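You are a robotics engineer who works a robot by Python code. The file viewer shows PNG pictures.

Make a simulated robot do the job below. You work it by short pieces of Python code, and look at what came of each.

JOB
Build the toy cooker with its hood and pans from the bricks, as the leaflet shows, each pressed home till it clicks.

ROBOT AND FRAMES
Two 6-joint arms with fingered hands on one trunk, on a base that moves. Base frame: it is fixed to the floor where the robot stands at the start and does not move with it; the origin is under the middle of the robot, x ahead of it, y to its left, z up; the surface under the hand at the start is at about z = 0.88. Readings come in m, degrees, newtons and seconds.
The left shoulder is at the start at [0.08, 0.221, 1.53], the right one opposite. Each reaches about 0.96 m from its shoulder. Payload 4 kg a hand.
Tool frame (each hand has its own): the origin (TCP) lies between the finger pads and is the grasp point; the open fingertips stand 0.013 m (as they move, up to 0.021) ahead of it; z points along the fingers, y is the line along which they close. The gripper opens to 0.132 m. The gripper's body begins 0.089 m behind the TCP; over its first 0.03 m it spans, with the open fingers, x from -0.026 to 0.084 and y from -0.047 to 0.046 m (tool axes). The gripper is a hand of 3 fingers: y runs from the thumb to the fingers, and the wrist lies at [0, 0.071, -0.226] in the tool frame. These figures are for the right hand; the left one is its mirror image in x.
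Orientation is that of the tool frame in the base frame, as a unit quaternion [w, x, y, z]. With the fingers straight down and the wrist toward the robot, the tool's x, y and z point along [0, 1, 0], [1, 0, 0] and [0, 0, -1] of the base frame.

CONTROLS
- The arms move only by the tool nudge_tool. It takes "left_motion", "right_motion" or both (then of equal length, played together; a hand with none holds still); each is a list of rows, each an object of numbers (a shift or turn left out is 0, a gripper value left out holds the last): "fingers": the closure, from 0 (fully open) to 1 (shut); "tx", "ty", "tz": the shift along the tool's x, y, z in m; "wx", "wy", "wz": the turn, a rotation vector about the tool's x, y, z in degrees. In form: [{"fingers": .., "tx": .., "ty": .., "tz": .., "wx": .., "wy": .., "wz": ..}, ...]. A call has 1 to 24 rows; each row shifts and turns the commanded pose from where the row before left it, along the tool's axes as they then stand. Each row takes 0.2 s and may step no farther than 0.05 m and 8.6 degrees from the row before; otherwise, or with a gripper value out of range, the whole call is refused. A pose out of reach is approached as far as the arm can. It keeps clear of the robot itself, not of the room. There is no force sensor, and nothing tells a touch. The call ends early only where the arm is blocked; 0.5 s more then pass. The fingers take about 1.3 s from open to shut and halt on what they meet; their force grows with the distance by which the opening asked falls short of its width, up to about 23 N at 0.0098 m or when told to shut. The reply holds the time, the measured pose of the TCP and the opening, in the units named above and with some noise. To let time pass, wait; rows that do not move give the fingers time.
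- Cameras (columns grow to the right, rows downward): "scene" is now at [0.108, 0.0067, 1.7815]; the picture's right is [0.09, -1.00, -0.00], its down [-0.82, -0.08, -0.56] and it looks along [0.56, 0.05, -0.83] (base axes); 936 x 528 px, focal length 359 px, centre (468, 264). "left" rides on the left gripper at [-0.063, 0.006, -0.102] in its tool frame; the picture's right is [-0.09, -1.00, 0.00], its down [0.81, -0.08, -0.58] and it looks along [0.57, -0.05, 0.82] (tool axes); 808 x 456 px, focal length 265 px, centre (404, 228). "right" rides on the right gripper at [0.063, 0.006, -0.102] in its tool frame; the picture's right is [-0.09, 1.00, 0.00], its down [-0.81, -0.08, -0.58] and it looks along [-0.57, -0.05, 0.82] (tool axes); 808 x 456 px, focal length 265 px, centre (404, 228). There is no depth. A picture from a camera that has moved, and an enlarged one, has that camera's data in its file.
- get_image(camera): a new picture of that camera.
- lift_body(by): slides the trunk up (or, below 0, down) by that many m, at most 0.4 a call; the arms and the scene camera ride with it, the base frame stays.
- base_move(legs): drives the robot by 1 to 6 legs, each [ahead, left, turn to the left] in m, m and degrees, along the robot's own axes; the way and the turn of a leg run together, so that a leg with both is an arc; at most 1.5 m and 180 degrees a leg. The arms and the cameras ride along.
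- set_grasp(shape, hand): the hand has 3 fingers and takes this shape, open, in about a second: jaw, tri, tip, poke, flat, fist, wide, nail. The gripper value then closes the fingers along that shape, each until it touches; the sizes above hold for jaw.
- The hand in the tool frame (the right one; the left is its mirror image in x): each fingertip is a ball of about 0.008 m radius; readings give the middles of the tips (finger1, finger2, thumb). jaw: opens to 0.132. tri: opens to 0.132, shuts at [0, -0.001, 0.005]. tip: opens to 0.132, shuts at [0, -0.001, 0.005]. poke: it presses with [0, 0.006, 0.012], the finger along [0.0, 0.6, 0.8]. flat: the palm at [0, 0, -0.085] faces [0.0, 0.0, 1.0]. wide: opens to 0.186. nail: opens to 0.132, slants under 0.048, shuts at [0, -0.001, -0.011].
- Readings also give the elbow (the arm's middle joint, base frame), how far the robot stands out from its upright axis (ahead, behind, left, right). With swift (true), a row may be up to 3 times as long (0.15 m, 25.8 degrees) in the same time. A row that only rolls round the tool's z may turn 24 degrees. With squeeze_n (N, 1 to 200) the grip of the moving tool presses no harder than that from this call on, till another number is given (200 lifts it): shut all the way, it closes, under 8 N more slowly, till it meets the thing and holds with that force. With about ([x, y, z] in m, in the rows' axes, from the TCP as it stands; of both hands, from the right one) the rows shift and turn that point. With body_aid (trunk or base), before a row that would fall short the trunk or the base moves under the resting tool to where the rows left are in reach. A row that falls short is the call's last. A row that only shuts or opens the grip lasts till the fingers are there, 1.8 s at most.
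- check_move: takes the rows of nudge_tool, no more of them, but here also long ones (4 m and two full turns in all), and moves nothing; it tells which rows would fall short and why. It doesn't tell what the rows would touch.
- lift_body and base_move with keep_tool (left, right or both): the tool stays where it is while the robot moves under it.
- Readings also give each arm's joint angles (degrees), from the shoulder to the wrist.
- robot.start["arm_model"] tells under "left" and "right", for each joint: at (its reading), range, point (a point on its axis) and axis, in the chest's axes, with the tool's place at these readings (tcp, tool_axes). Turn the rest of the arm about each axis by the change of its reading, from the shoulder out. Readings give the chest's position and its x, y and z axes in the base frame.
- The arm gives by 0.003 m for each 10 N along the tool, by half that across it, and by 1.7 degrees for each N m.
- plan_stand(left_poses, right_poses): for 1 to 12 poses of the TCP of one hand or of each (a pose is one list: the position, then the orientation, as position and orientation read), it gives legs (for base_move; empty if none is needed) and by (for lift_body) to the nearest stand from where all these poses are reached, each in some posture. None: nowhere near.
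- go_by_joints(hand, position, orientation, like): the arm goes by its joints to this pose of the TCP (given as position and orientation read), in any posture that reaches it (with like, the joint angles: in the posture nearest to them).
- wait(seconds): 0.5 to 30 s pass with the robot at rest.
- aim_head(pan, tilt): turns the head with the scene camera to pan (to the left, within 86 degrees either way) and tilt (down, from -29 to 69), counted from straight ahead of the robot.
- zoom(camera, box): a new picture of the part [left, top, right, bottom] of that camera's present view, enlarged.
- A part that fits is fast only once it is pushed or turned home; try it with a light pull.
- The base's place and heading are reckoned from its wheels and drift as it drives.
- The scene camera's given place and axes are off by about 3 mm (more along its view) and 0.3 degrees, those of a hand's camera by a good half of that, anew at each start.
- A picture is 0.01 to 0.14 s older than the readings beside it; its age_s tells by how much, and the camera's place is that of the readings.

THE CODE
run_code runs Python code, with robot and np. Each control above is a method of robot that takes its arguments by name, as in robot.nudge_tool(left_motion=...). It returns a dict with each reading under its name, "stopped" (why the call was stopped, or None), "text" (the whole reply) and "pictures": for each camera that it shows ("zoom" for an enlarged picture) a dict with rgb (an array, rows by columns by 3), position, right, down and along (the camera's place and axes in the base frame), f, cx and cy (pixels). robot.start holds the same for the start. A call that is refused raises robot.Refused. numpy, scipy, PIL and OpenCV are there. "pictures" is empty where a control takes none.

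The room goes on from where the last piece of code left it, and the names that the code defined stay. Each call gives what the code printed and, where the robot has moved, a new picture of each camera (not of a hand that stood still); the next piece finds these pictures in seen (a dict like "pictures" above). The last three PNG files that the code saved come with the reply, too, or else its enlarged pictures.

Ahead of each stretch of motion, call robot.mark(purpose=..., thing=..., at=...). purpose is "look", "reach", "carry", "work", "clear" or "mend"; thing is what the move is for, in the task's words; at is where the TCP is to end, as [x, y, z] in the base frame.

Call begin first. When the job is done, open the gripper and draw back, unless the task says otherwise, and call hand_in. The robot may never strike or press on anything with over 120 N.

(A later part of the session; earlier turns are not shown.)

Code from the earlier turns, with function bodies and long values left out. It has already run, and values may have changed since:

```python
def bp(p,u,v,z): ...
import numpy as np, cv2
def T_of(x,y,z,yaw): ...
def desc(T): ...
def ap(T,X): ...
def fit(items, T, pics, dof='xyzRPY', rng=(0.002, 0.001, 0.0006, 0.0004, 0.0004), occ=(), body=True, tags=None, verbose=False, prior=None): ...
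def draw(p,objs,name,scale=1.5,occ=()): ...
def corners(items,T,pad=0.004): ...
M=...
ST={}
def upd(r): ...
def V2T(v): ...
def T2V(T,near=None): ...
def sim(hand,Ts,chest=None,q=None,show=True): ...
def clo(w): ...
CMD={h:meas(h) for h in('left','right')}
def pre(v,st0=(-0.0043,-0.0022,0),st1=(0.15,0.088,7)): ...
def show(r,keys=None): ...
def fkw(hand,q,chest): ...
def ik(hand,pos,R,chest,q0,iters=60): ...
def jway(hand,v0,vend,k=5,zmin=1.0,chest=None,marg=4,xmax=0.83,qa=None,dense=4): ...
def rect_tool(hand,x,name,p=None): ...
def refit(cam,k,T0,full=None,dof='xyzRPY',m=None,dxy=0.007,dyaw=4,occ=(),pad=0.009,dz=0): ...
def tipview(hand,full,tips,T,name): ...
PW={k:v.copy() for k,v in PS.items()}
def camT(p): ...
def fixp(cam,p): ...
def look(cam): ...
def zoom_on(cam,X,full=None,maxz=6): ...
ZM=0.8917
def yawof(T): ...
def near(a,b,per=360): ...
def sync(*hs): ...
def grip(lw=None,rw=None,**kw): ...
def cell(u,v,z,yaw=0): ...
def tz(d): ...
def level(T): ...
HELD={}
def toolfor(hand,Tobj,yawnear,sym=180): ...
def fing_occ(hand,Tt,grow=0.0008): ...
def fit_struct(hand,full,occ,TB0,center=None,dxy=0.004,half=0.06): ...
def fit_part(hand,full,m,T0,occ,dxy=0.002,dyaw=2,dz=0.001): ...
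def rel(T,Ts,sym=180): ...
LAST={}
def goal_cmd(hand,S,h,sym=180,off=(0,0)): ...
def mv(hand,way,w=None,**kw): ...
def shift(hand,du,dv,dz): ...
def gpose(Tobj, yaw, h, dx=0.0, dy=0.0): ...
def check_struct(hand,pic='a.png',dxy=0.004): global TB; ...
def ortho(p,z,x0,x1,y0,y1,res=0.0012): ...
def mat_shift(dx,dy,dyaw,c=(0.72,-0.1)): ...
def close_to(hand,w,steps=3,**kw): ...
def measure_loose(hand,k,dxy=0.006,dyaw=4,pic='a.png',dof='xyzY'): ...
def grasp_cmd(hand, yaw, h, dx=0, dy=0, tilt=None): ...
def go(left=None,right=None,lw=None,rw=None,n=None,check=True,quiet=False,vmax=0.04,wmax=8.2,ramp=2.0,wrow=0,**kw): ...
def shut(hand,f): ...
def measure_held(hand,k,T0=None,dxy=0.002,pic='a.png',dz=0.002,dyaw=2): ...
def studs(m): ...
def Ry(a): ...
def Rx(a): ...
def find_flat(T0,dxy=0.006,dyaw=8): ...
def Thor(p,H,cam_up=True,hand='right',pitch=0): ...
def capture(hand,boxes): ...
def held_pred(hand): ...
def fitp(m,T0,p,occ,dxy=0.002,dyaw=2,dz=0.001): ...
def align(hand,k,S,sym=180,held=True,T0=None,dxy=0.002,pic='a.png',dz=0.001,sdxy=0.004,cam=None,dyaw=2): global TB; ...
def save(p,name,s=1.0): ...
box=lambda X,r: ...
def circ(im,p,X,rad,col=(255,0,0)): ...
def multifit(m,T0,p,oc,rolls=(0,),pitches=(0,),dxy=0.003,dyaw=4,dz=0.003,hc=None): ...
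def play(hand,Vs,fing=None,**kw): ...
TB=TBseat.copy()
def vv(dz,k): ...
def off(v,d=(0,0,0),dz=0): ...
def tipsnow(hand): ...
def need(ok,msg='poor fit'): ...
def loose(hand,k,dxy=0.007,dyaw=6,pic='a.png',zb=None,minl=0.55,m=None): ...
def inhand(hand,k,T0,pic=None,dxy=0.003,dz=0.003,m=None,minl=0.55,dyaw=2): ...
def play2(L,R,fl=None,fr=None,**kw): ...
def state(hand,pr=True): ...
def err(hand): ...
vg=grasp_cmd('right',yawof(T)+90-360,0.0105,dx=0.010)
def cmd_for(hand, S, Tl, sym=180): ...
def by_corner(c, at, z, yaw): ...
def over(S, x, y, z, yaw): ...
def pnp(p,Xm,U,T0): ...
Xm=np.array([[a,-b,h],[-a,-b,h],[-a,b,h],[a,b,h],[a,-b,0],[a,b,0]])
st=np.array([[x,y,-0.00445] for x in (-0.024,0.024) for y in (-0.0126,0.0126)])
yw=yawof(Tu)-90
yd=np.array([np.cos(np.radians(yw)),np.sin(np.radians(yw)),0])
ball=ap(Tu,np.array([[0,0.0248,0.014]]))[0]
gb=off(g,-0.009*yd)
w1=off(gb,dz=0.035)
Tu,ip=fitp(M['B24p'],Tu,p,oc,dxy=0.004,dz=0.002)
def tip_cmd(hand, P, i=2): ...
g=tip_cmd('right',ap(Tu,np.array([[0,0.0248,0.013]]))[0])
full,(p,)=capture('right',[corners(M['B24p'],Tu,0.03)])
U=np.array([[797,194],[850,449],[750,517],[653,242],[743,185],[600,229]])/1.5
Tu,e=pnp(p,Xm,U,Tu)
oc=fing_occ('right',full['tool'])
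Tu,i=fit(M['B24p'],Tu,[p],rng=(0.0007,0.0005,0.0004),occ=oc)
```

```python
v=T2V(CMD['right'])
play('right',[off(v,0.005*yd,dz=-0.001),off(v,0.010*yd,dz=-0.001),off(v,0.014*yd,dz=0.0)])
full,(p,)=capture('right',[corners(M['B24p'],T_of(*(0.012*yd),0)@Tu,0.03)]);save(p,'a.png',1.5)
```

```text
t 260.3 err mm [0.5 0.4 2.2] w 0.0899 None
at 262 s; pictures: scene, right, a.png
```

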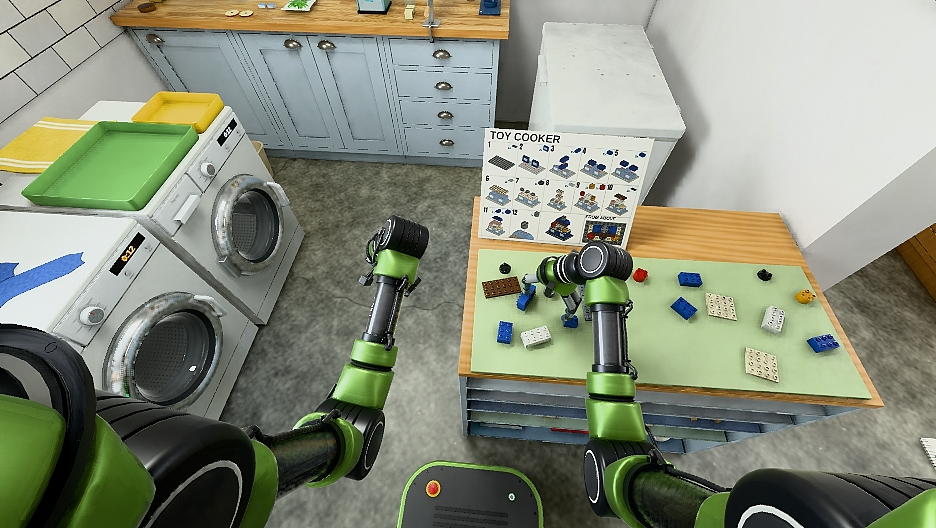

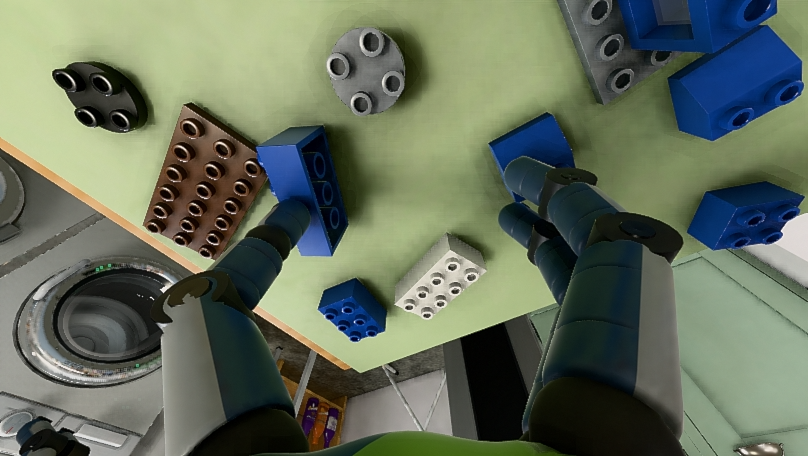

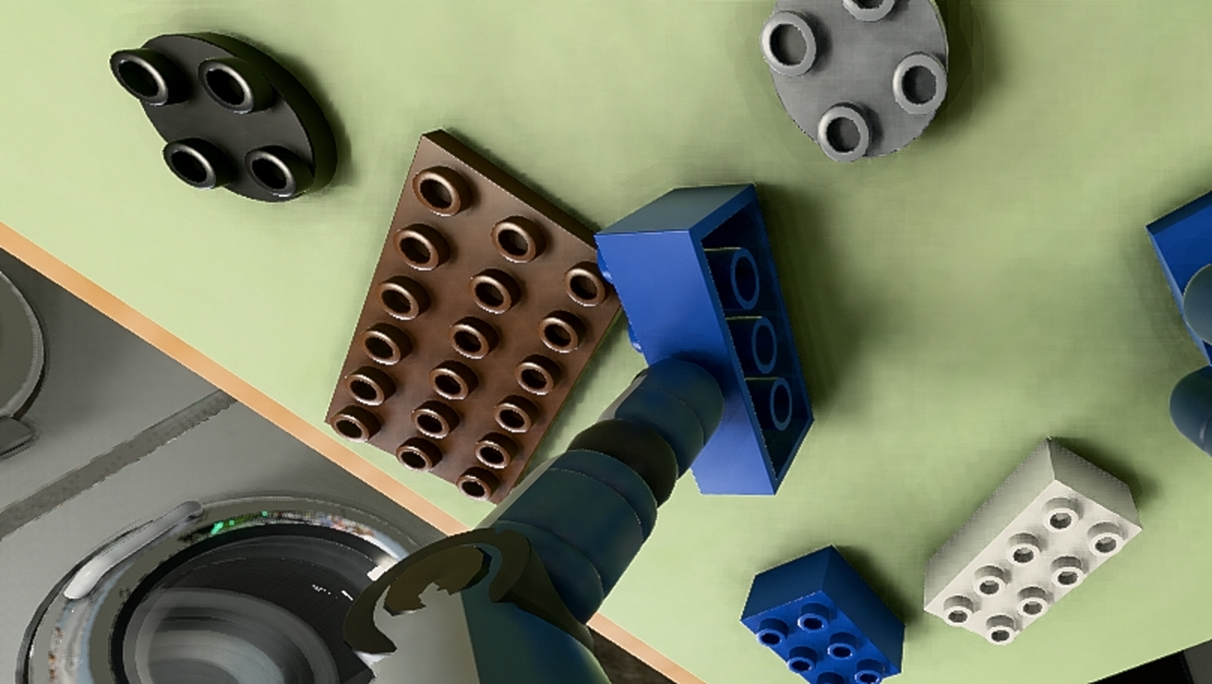

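```python
U=np.array([[753,184],[815,418],[775,495],[690,230],[670,189],[595,234]])/1.5
Tu,e=pnp(p,Xm,U,Tu);print(desc(Tu),e)
oc=fing_occ('right',full['tool'])
Tu,i=fit(M['B24p'],Tu,[p],rng=(0.0007,0.0005,0.0004),occ=oc);print(desc(Tu),i,ap(Tu,st)[:,2].round(4),ap(Tu,Xm)[:,2].round(4))
LAST.update(T=Tu,Tt=full['tool']);err('right');print(tipsnow('right'))
print('ball in own frame',(ap(np.linalg.inv(Tu)@full['tool'],np.array([ST['right_fingertips'][2]]))*1000).round(1),ap(full['tool'],np.array([ST['right_fingertips'][2]])))
```

```text
xyz 0.6904 0.4058 0.9071 yaw -21.51 pitch -0.03 roll 84.36 0.7618705785574817
xyz 0.6904 0.4055 0.9072 yaw -21.52 pitch -0.09 roll 82.75 {'n': 152, 'inl': 0.8881578947368421, 'rms': 0.058446986577656186} [0.8941 0.9191 0.8941 0.9191] [0.894  0.8939 0.9252 0.9253 0.8915 0.9229]
   settled err mm [0.9 0.5 3.2]
[[11.7, 53.1, 4.7], [-12.2, 52.9, 5.8], [0.3, -55.0, 4.1]]
ball in own frame [[ 0.1 23.6  9.7]] [[0.68804739 0.39933563 0.93174355]]
at 262 s; pictures: none, as the robot has not moved
```

```python
v=T2V(CMD['right'])
play('right',[off(v,s*yd,dz=z) for s,z in [(0.004,-0.0013),(0.009,-0.001),(0.016,0.0),(0.022,0.0),(0.028,-0.001),(0.034,-0.002)]])
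full,(p,)=capture('right',[corners(M['B24p'],T_of(*(0.025*yd),0)@Tu,0.03)]);save(p,'a.png',1.5)
```

```text
t 266.2 err mm [0.9 0.2 0.1] w 0.0898 None
at 266 s; pictures: scene, right, a.png
```

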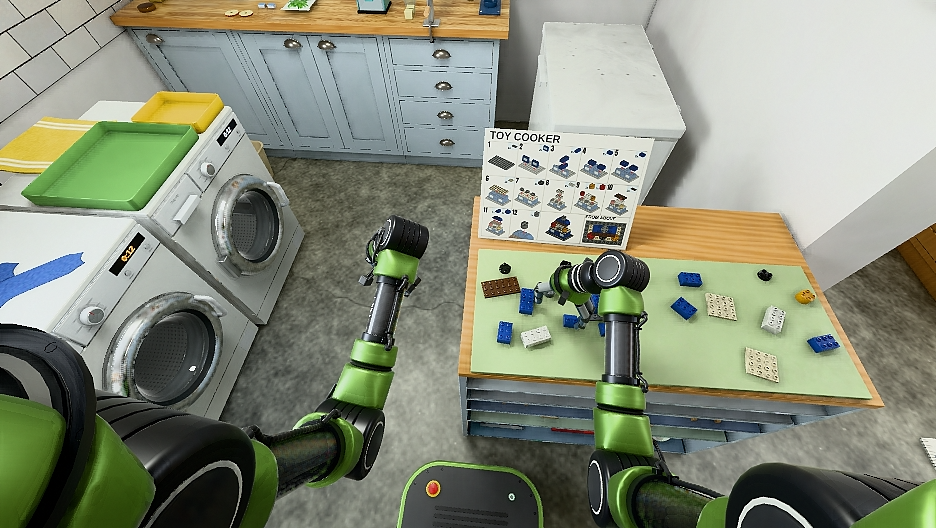

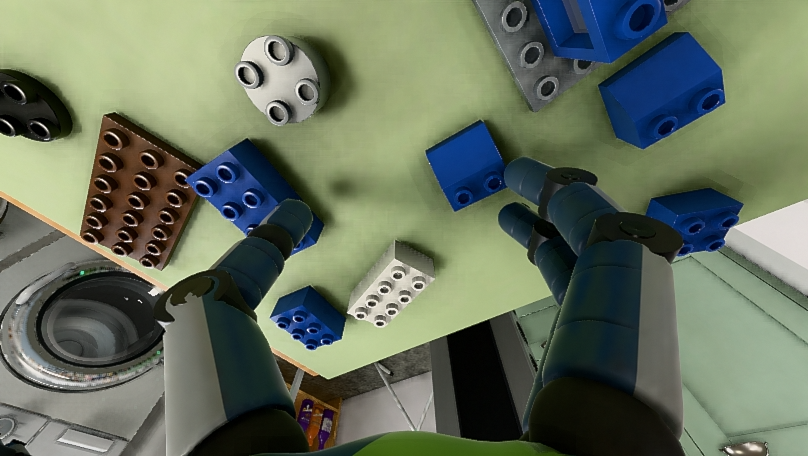

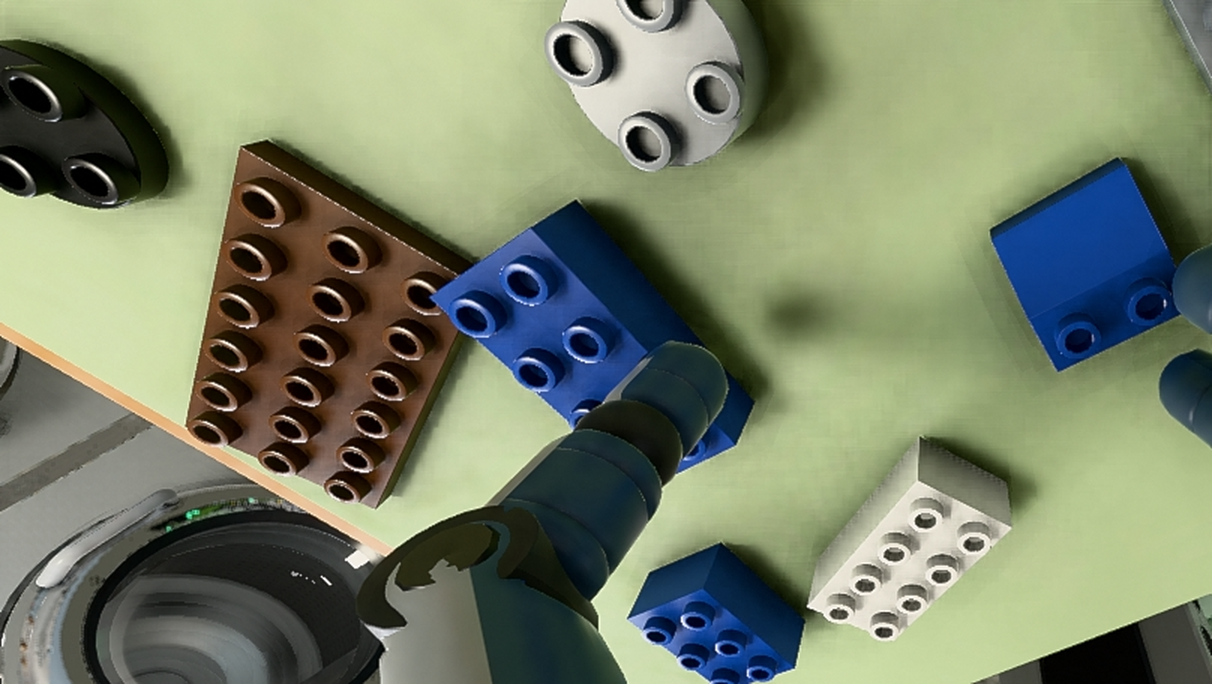

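```python
c1=bp(p,532/1.5,228/1.5,ZM+0.0192);c2=bp(p,431/1.5,297/1.5,ZM+0.0192);c3=bp(p,736/1.5,443/1.5,ZM+0.0192);print(c1,c2,c3)
cc=(c2+c3)/2;yw=np.degrees(np.arctan2(*(c1-c3)[1::-1]))
PW['B24a']=T_of(cc[0],cc[1],ZM,yw);T=loose('right','B24a',dxy=0.003,dyaw=6)
oc=fing_occ('right',LAST['Tt']);fullb=LAST['full']
PW['Br']=T_of(0.7118,0.459,ZM,-72)
for k in ('G','Wh2','S2','B23d','Br'):
    T_,_=refit('right',k,PW[k],fullb,dof='xyzY',dxy=0.008,dyaw=8,occ=oc)
```

```text
[0.71136019 0.38027656 0.9109    ] [0.71026607 0.41163334 0.9109    ] [0.64855362 0.37763896 0.9109    ]
  B24a xyz 0.6794 0.3945 0.8922 yaw 1.84 pitch 0.00 roll 0.00 | tool xyz -0.0051 -0.0816 0.0383 yaw -23.33 pitch -0.11 roll 179.78 inl 0.79
right G xyz 0.7217 0.3393 0.8918 yaw 3.10 pitch 0.00 roll 0.00 {'n': 196, 'inl': 0.735, 'rms': 0.056} 0.48
right Wh2 xyz 0.5881 0.3623 0.8919 yaw -60.74 pitch 0.00 roll 0.00 {'n': 405, 'inl': 0.788, 'rms': 0.045} 0.41
right S2 xyz 0.6486 0.2831 0.8915 yaw 3.96 pitch 0.00 roll 0.00 {'n': 152, 'inl': 0.664, 'rms': 0.05} 0.51
right B23d xyz 0.5825 0.4376 0.8910 yaw 1.78 pitch 0.00 roll 0.00 {'n': 312, 'inl': 0.763, 'rms': 0.06} 0.53
right Br xyz 0.7105 0.4648 0.8921 yaw -67.60 pitch 0.00 roll 0.00 {'n': 772, 'inl': 0.756, 'rms': 0.067} 0.59
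at 266 s; pictures: a.png
```

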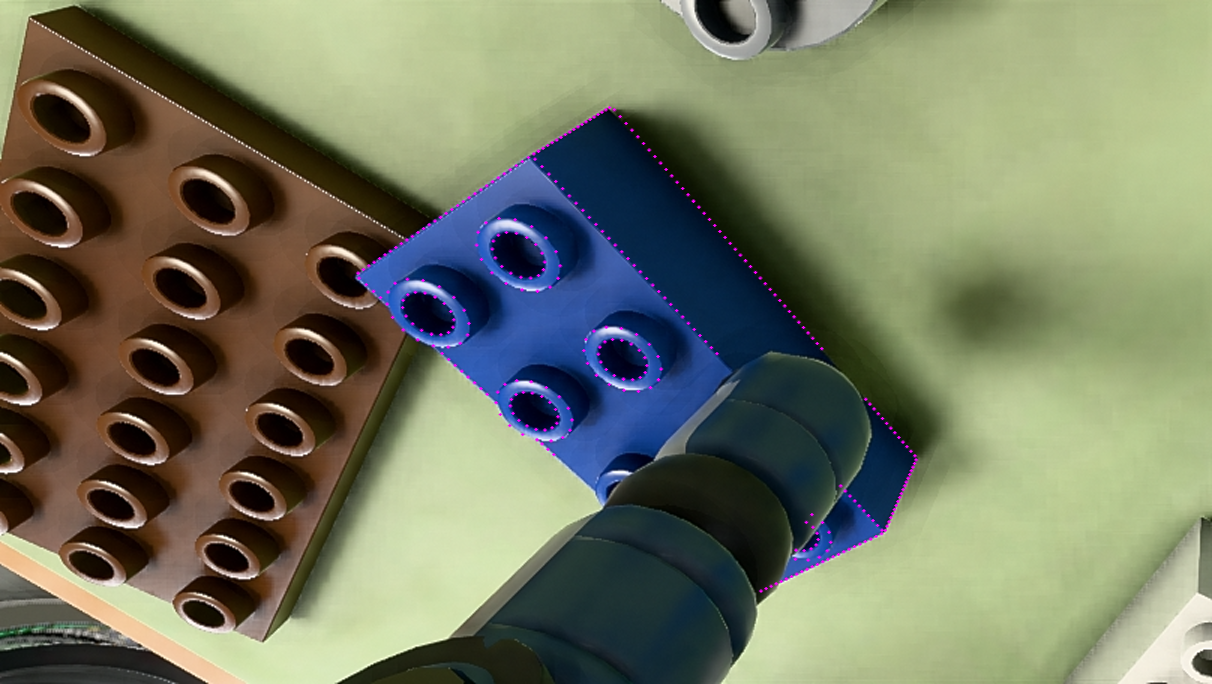

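```python
PW['Br']=T_of(0.7105,0.4648,ZM,-67.6);PW['G']=T_of(0.7217,0.3393,ZM,3.1);PW['Wh2']=T_of(0.5881,0.3623,ZM,-60.7);PW['S2']=T_of(0.6486,0.2831,ZM,4);PW['B23d']=T_of(0.5825,0.4376,ZM,1.8);PW['K2']=T_of(0.7705,0.464,ZM,-31.6);PW['K1']=T_of(0.813,0.305,ZM,-7)
yw=yawof(T)-90;g=grasp_cmd('right',yw,0.0105,dx=0.0095);print(g)
robot.mark(purpose='reach',thing='blue 2x4 brick',at=g[:3].round(3).tolist())
v=T2V(CMD['right']);w1=0.8*v+0.2*g;w1[2]=v[2]+0.012;w2=off(g,dz=0.034)
mv('right',[w1,w2,off(g,dz=0.02)],w=0.042,wrow=2,vmax=0.03)
T=loose('right','B24a',dxy=0.004,dyaw=4,minl=0.6);err('right')
```

```text
[  0.6886833    0.39439382   0.90705512 -87.87536861  -0.22374211   0.09921196]
 t 267.7 right 5 rows; meas [  0.6898   0.3952   0.9269 -87.823   -0.4604   0.1058] err mm [ 1.1  0.8 -0.2] w 0.0403 chest z 1.455
  B24a xyz 0.6799 0.3955 0.8916 yaw 2.12 pitch 0.00 roll 0.00 | tool xyz -0.0095 0.0004 0.0356 yaw -0.03 pitch -0.01 roll -179.76 inl 0.86
   settled err mm [0.7 2.  0.2]
at 268 s; pictures: scene, right, a.png
```

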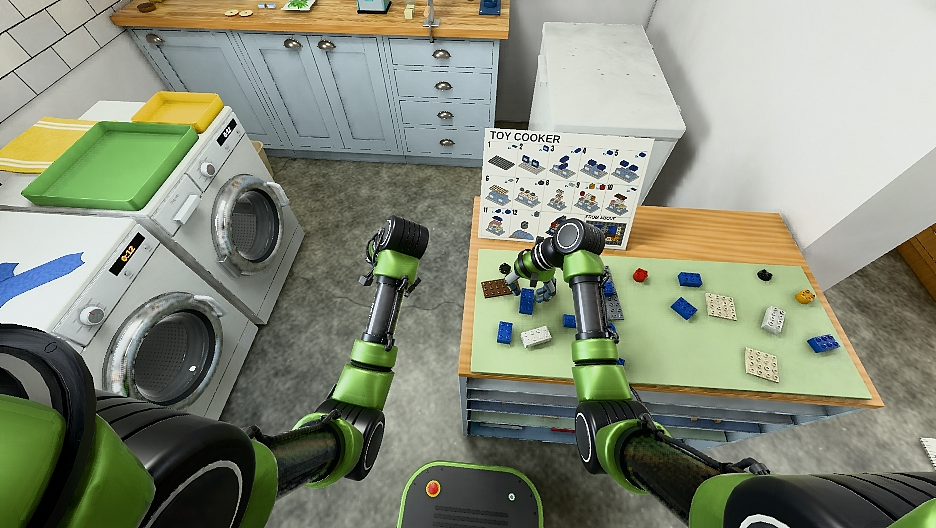

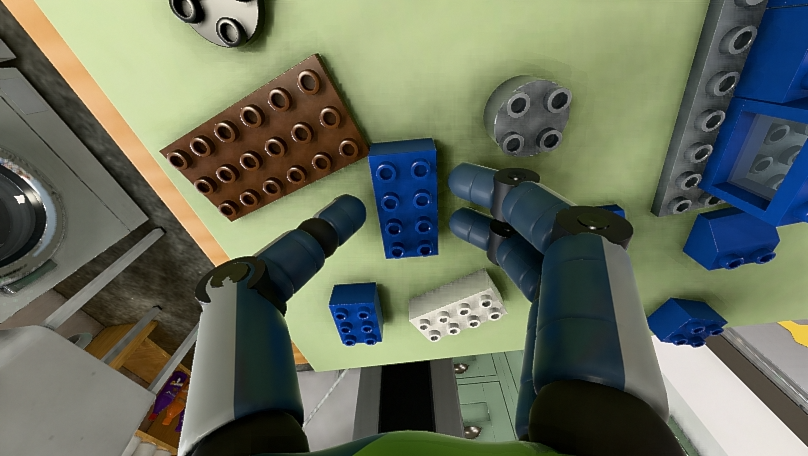

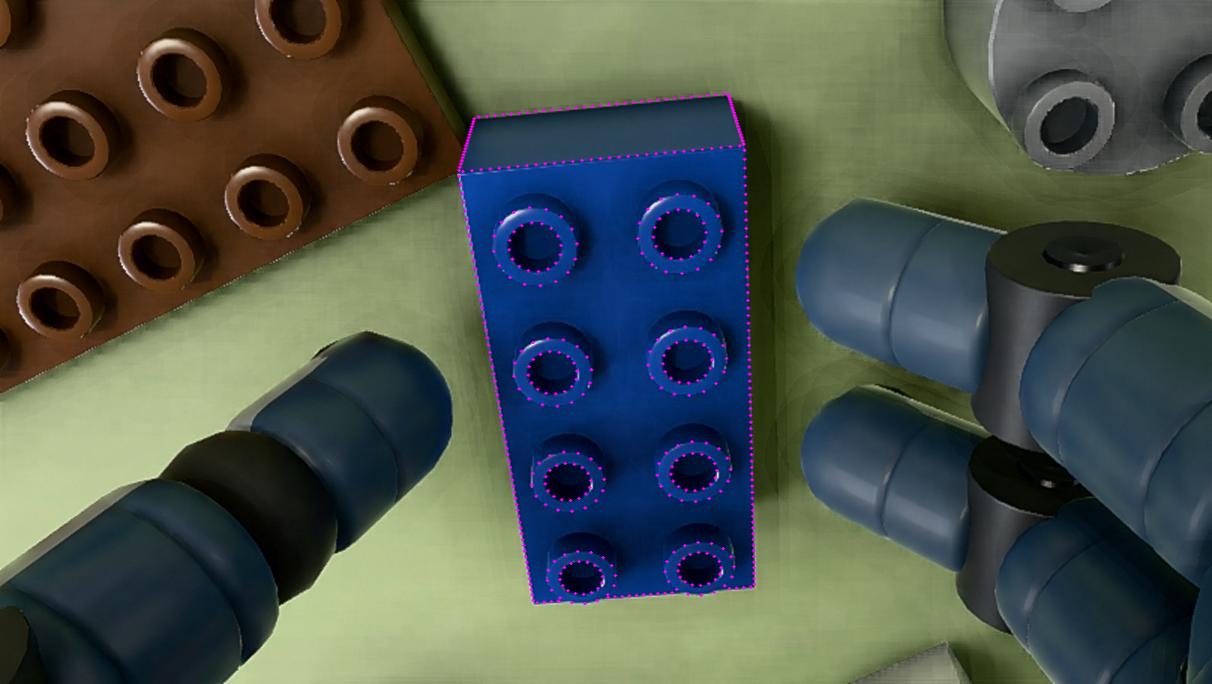

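```python
def pick(hand,k,dx=0.0,h=0.0105,N=6,yaw=None,at=None,thing='brick',dy=0.0):
    global vg
    T=LAST['T'];y0=T2V(CMD[hand])[3]
    if yaw is None: yaw=yawof(T)+90*round((y0-yawof(T))/90)
    vg=grasp_cmd(hand,yaw,h,dx=dx,dy=dy)
    play(hand,[off(vg,dz=0.008),off(vg,dz=0.002),vg])
    shut(hand,N)
    T=inhand(hand,k,T,pic='b.png',dxy=0.004,dz=0.002,minl=0.4,dyaw=4);err(hand)
    robot.mark(purpose='carry',thing=thing,at=at)
    play(hand,[off(vg,dz=0.003),off(vg,dz=0.009)])
    T=inhand(hand,k,tz(0.005)@T,pic='a.png',dxy=0.003,dz=0.005,minl=0.4);err(hand);return T
S3b=cell(4.5,2.5,0.0192,90)
T=pick('right','B24a',dx=0.0075,thing='blue 2x4 brick',at=[0.75,0.21,0.94])
```

```text
t 268.7 err mm [2.  1.4 0.2] w 0.0418 None
 t 269.9 w 0.0202 tips [[0.0125, 0.018, 0.0049], [-0.0118, 0.0187, 0.0061], [0.0003, -0.0226, 0.0047]] gap 0.0239 None
 world xyz 0.6794 0.3960 0.8909 yaw 2.92 pitch 0.41 roll -0.06 | tool xyz -0.0084 -0.0021 0.0197 yaw -0.90 pitch -0.51 roll -179.73 inl 0.87 [[12.5, 18.0, 4.9], [-11.8, 18.7, 6.1], [0.3, -22.6, 4.7]]
   settled err mm [1.2 0.6 3.7]
 t 270.9 err mm [ 0.6  2.1 -0.8] w 0.021 None
 world xyz 0.6784 0.3970 0.8974 yaw 2.64 pitch -1.53 roll 1.76 | tool xyz -0.0080 -0.0016 0.0194 yaw -0.61 pitch 1.76 roll -178.29 inl 0.90 [[11.9, 17.0, 6.1], [-11.3, 17.3, 4.0], [-0.6, -20.4, 3.4]]
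   settled err mm [-0.1  1.8  0.9]
at 271 s; pictures: scene, right, b.png, a.png
```

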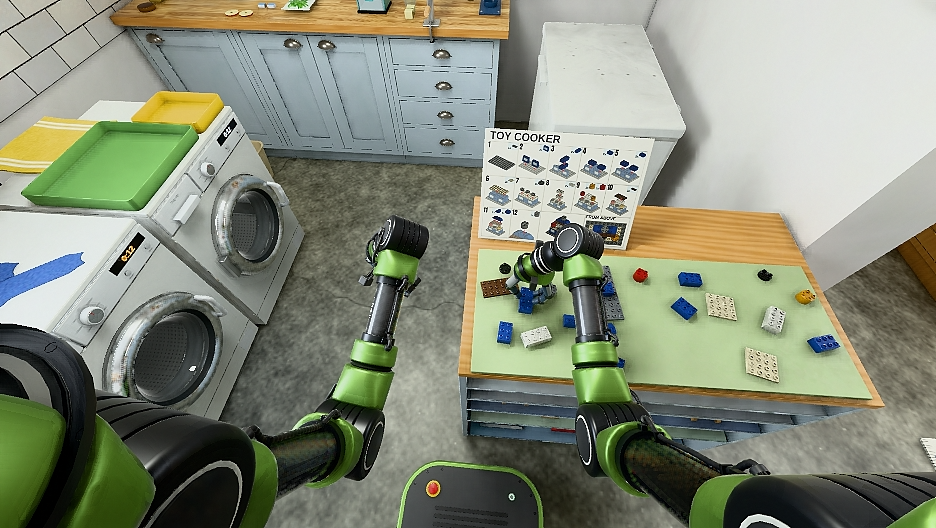

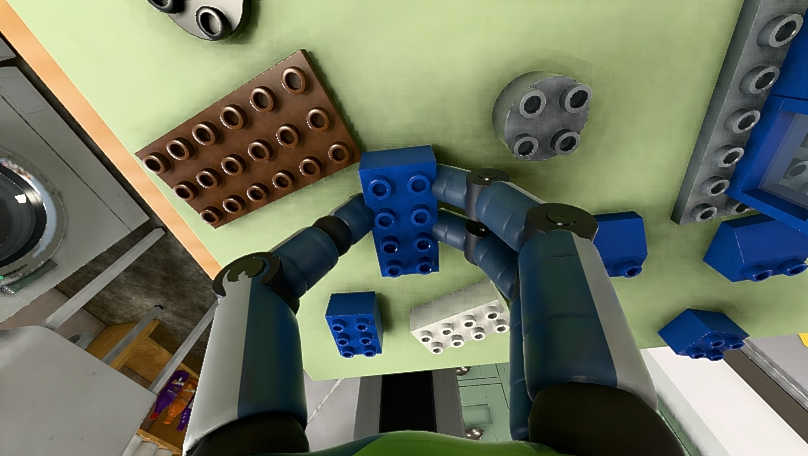

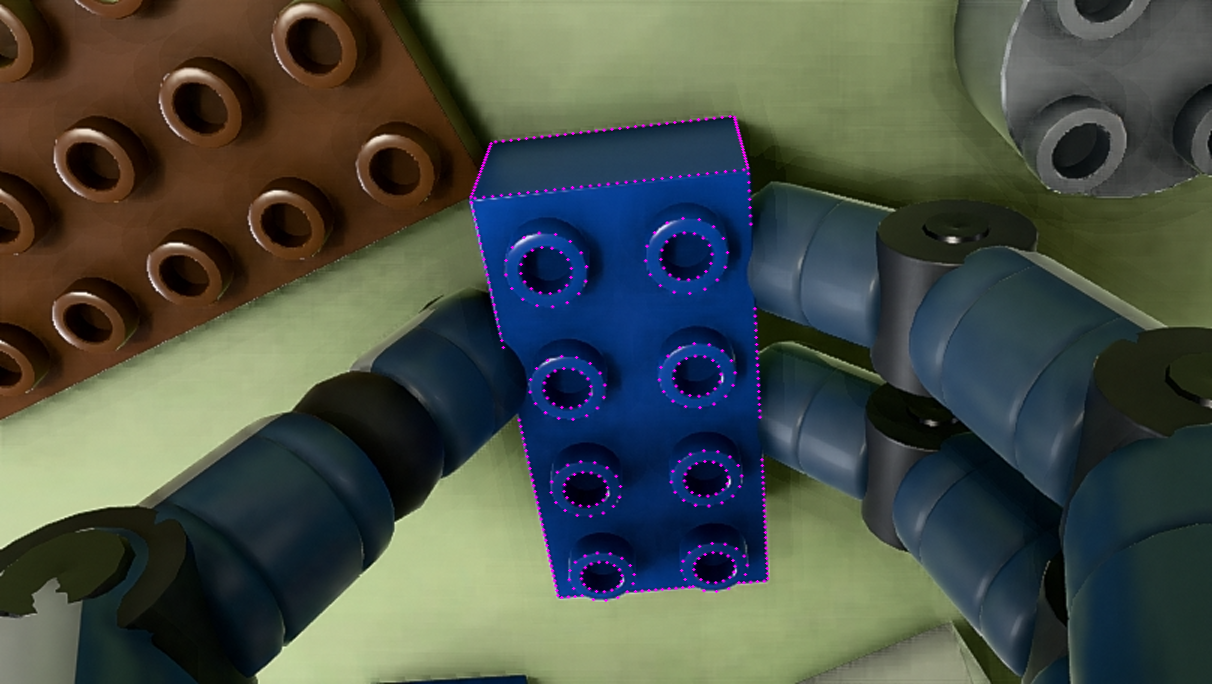

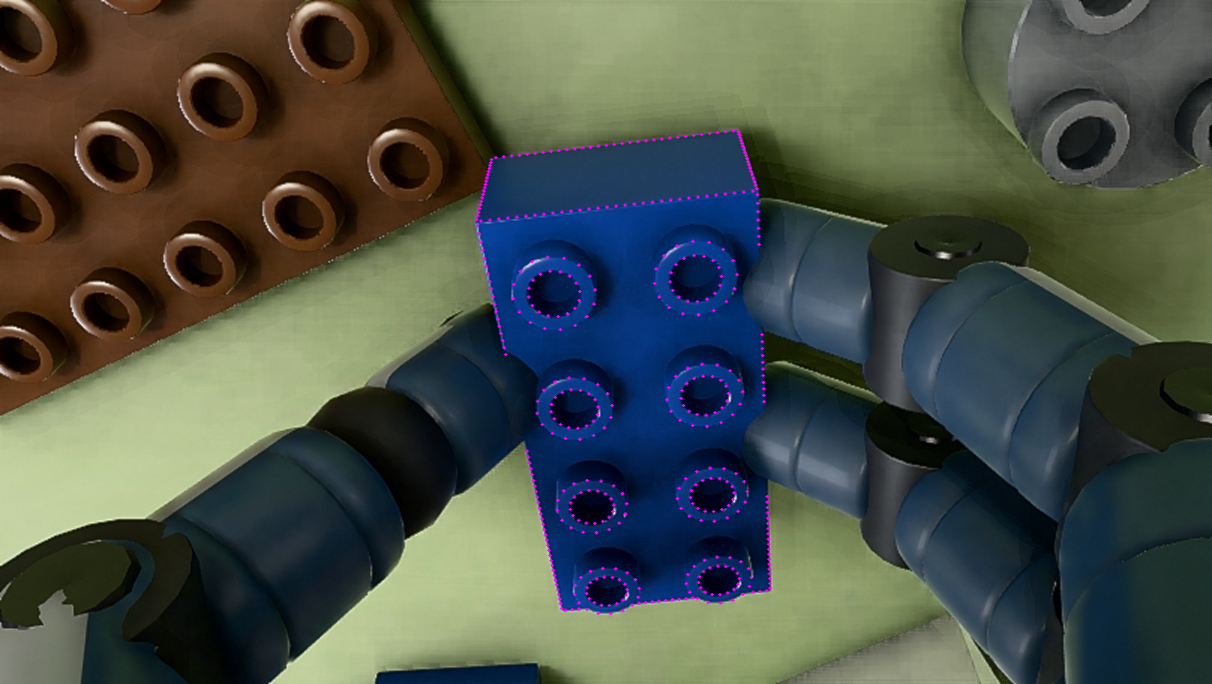

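```python
def by_edge(c,at,roll,yaw=0):
    # part pose (in the slot frame) with its own point c at slot point at, rolled about x
    return T_of(*at,yaw)@Rx(roll)@T_of(-c[0],-c[1],-c[2],0)
ce=(0,-0.0158,0)
Pl=by_edge(ce,(0,-0.015,0.0192+0.008),7);print(desc(Pl))
best=None
for k in (0,180):
    Tt=TB@S3b@Pl@T_of(0,0,0,k)@np.linalg.inv(HELD['right']);vv=T2V(Tt,-167)
    if best is None or abs(vv[3]+167)<abs(best[3]+167): best=vv
g=best;print(g)
v=T2V(CMD['right']);w1=off(v,dz=0.035);w1[3]-=5;w2=0.3*v+0.7*g;w2[2]=0.978;w2[3]=-150
mv('right',[w1,w2,g])
align('right','B24a',S3b)
```

```text
xyz 0.0000 0.0007 0.0291 yaw 0.00 pitch 0.00 roll 7.00
[   0.74709325    0.20919762    0.96588148 -167.26128976    3.04182516   -4.77825676]
 t 273.8 right 12 rows; meas [   0.748     0.2099    0.9662 -167.3196    2.7212   -4.6726] err mm [0.9 0.7 0.3] w 0.0206 chest z 1.4534
 in-hand change [ 0.44  0.08 -0.03  0.35 -1.11 -0.13]
 struct xyz 0.7470 0.2182 0.8911 yaw -166.66 pitch 0.00 roll -0.13 inl 0.86 n 2197 | part inl 0.81 n 352
 part vs slot: mm [-0.55  1.68 29.69] deg [ 7.3  -1.26 -0.51] | tool [   0.7469    0.2103    0.9646 -167.5105    2.8892   -4.7098]
at 274 s; pictures: scene, right, a.png
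```

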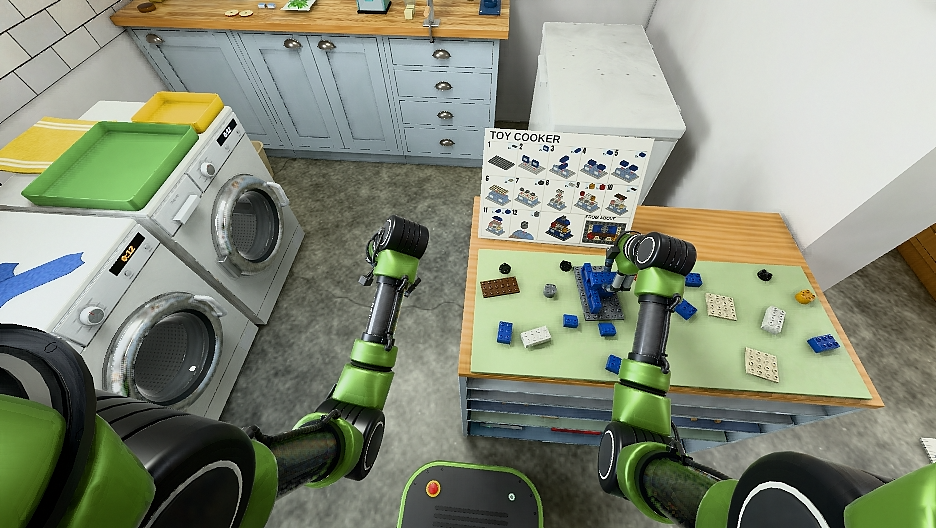

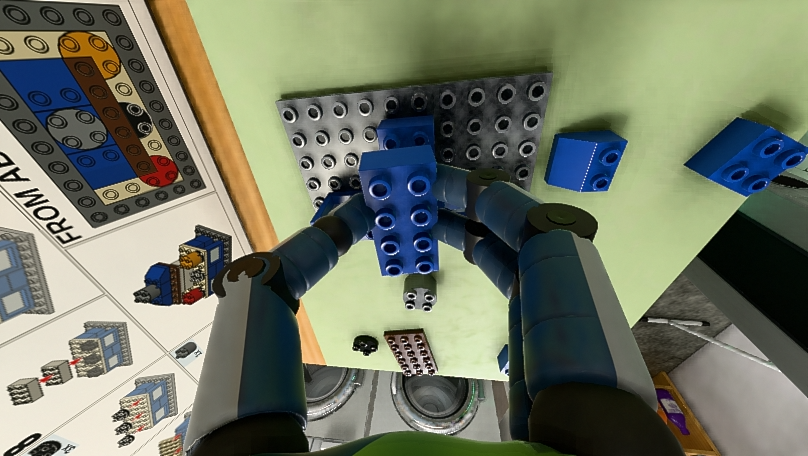

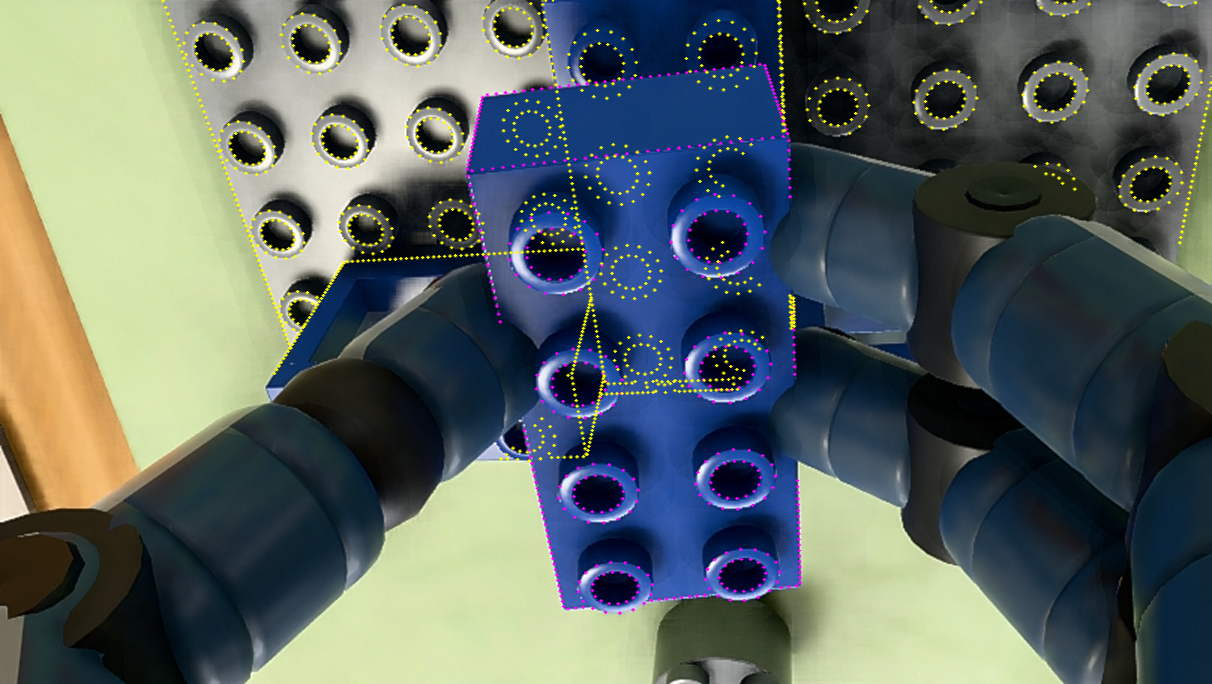

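```python
P=[by_edge(ce,(0,-0.0146,0.0222),7),by_edge(ce,(0,-0.0146,0.0175),7),by_edge(ce,(0,-0.0166,0.0168),7),by_edge(ce,(0,-0.0166,0.0165),6.5),by_edge(ce,(0,-0.0164,0.0137),4),by_edge(ce,(0,-0.0160,0.0105),1),T_of(0,0,0.0075,0)]
play('right',[cmd_for('right',S3b,p_) for p_ in P])
align('right','B24a',S3b)
```

```text
t 275.6 err mm [0.6 1.8 0.8] w 0.0213 None
 in-hand change [-0.36  0.02  0.31 -0.8   1.43 -0.17]
 struct xyz 0.7475 0.2177 0.8928 yaw -166.69 pitch -0.07 roll -0.01 inl 0.85 n 1963 | part inl 0.77 n 354
 part vs slot: mm [-1.19  0.09  9.33] deg [-0.55  1.64 -0.11] | tool [   0.7483    0.2099    0.9457 -167.1187    2.5703    2.5509]
at 276 s; pictures: scene, right, a.png
```

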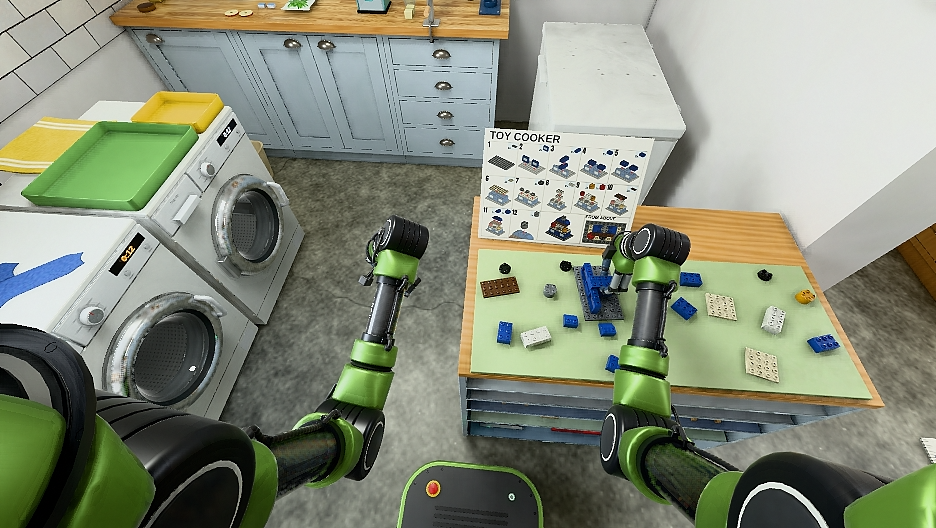

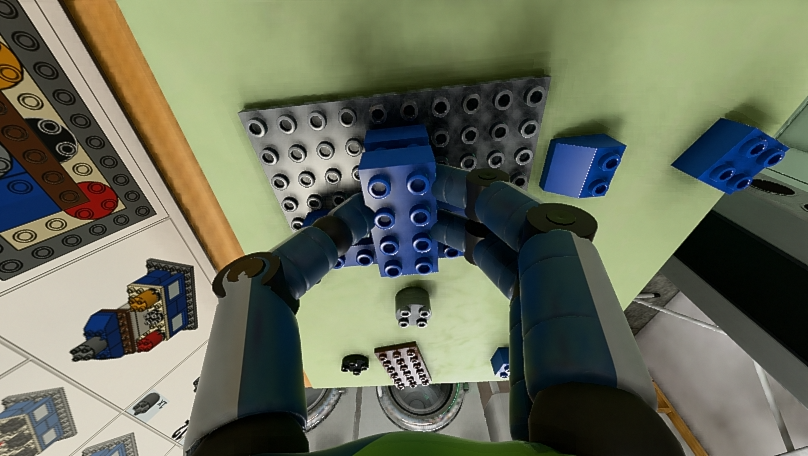

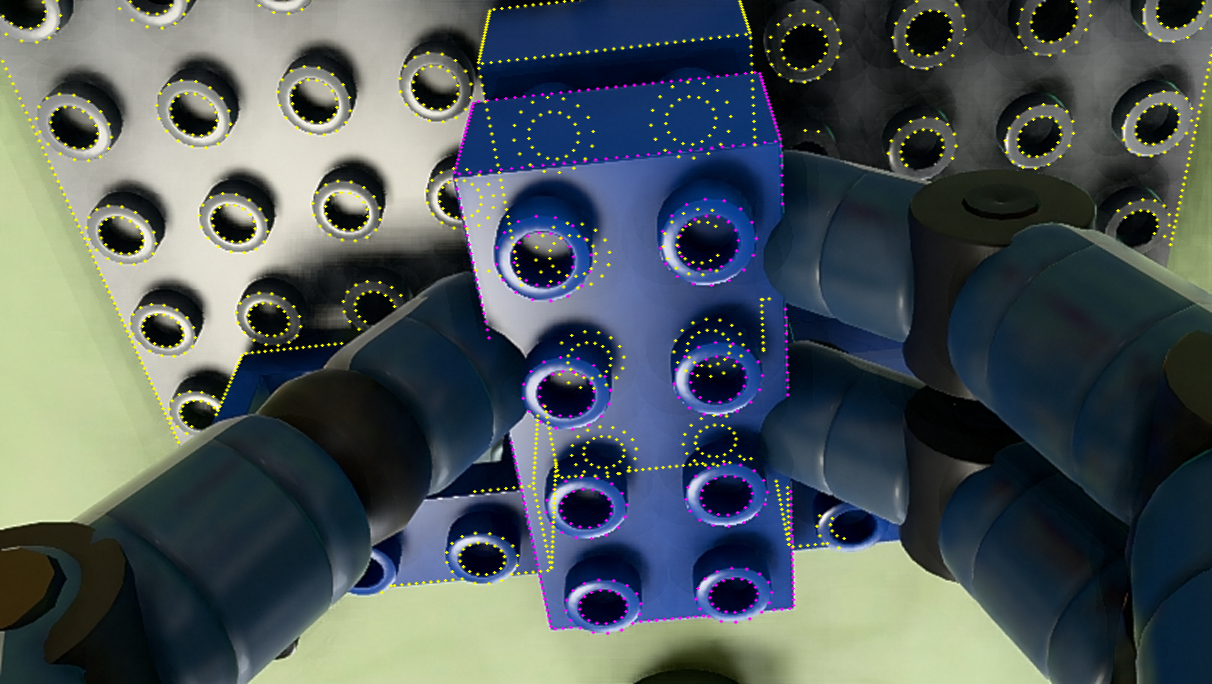

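```python
play('right',[cmd_for('right',S3b,T_of(0,0,0.0058,0)@Ry(-0.7))])
align('right','B24a',S3b)
```

```text
t 276.3 err mm [-0.3  1.2  2.5] w 0.0213 None
 in-hand change [ 0.02  0.04  0.03  0.03 -0.03 -0.03]
 struct xyz 0.7477 0.2187 0.8913 yaw -166.64 pitch -0.08 roll 0.09 inl 0.84 n 1931 | part inl 0.80 n 354
 part vs slot: mm [0.18 0.12 5.93] deg [-0.17 -0.54 -0.14] | tool [   0.7485    0.2103    0.9411 -167.0884    0.4483    1.7043]
at 276 s; pictures: scene, right, a.png
```

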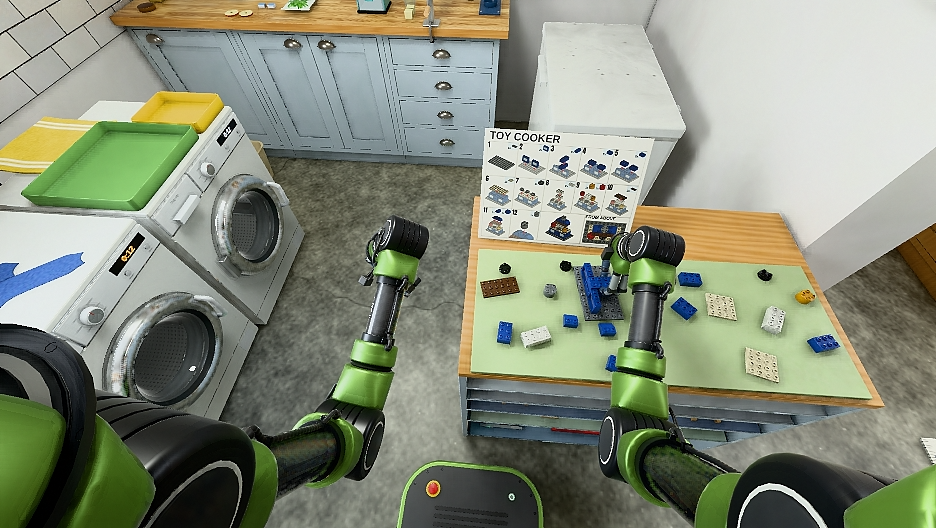

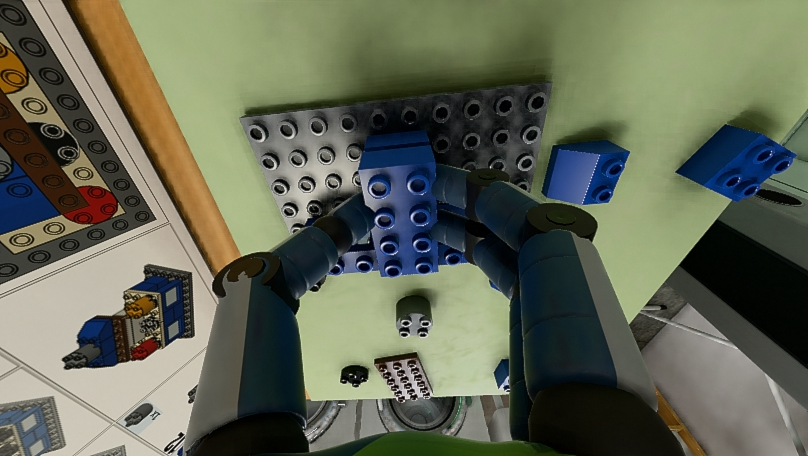

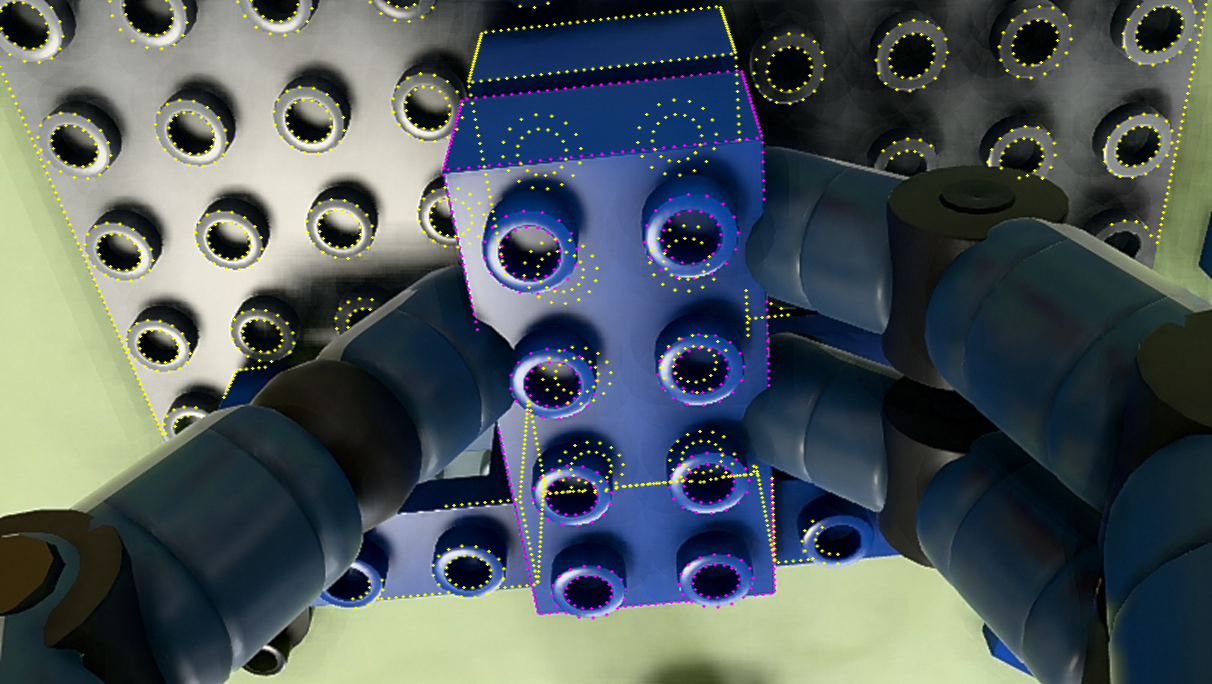

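```python
robot.mark(purpose='work',thing='blue 2x4 brick',at=[0.7485,0.2103,0.935])
P=[T_of(0,0,0.003,0)@Ry(-1),T_of(0,0,-0.001,0)@Ry(-2),T_of(0,0,-0.005,0)@Ry(-3),T_of(0,0,-0.008,0)@Ry(-3),T_of(0,0,-0.008,0)@Ry(-3),T_of(0,0,-0.001,0)@Ry(-1)]
play('right',[cmd_for('right',S3b,p_) for p_ in P])
align('right','B24a',S3b,held=False,T0=TB@S3b@tz(0.001),dz=0.003);print(tipsnow('right'));err('right')
```

```text
t 277.9 err mm [2.9 2.3 3. ] w 0.0221 None
 struct xyz 0.7495 0.2189 0.8923 yaw -166.44 pitch 0.01 roll -0.16 inl 0.81 n 1803 | part inl 0.78 n 364
 part vs slot: mm [-0.21 -0.02  2.98] deg [ 0.05  0.7  -0.07] | tool [   0.7506    0.2106    0.9351 -166.8377   -0.1126    0.9349]
[[12.4, 16.6, 5.1], [-11.8, 17.7, 5.2], [0.1, -20.1, 4.3]]
   settled err mm [2.7 2.4 1.3]
at 278 s; pictures: scene, right, a.png
```

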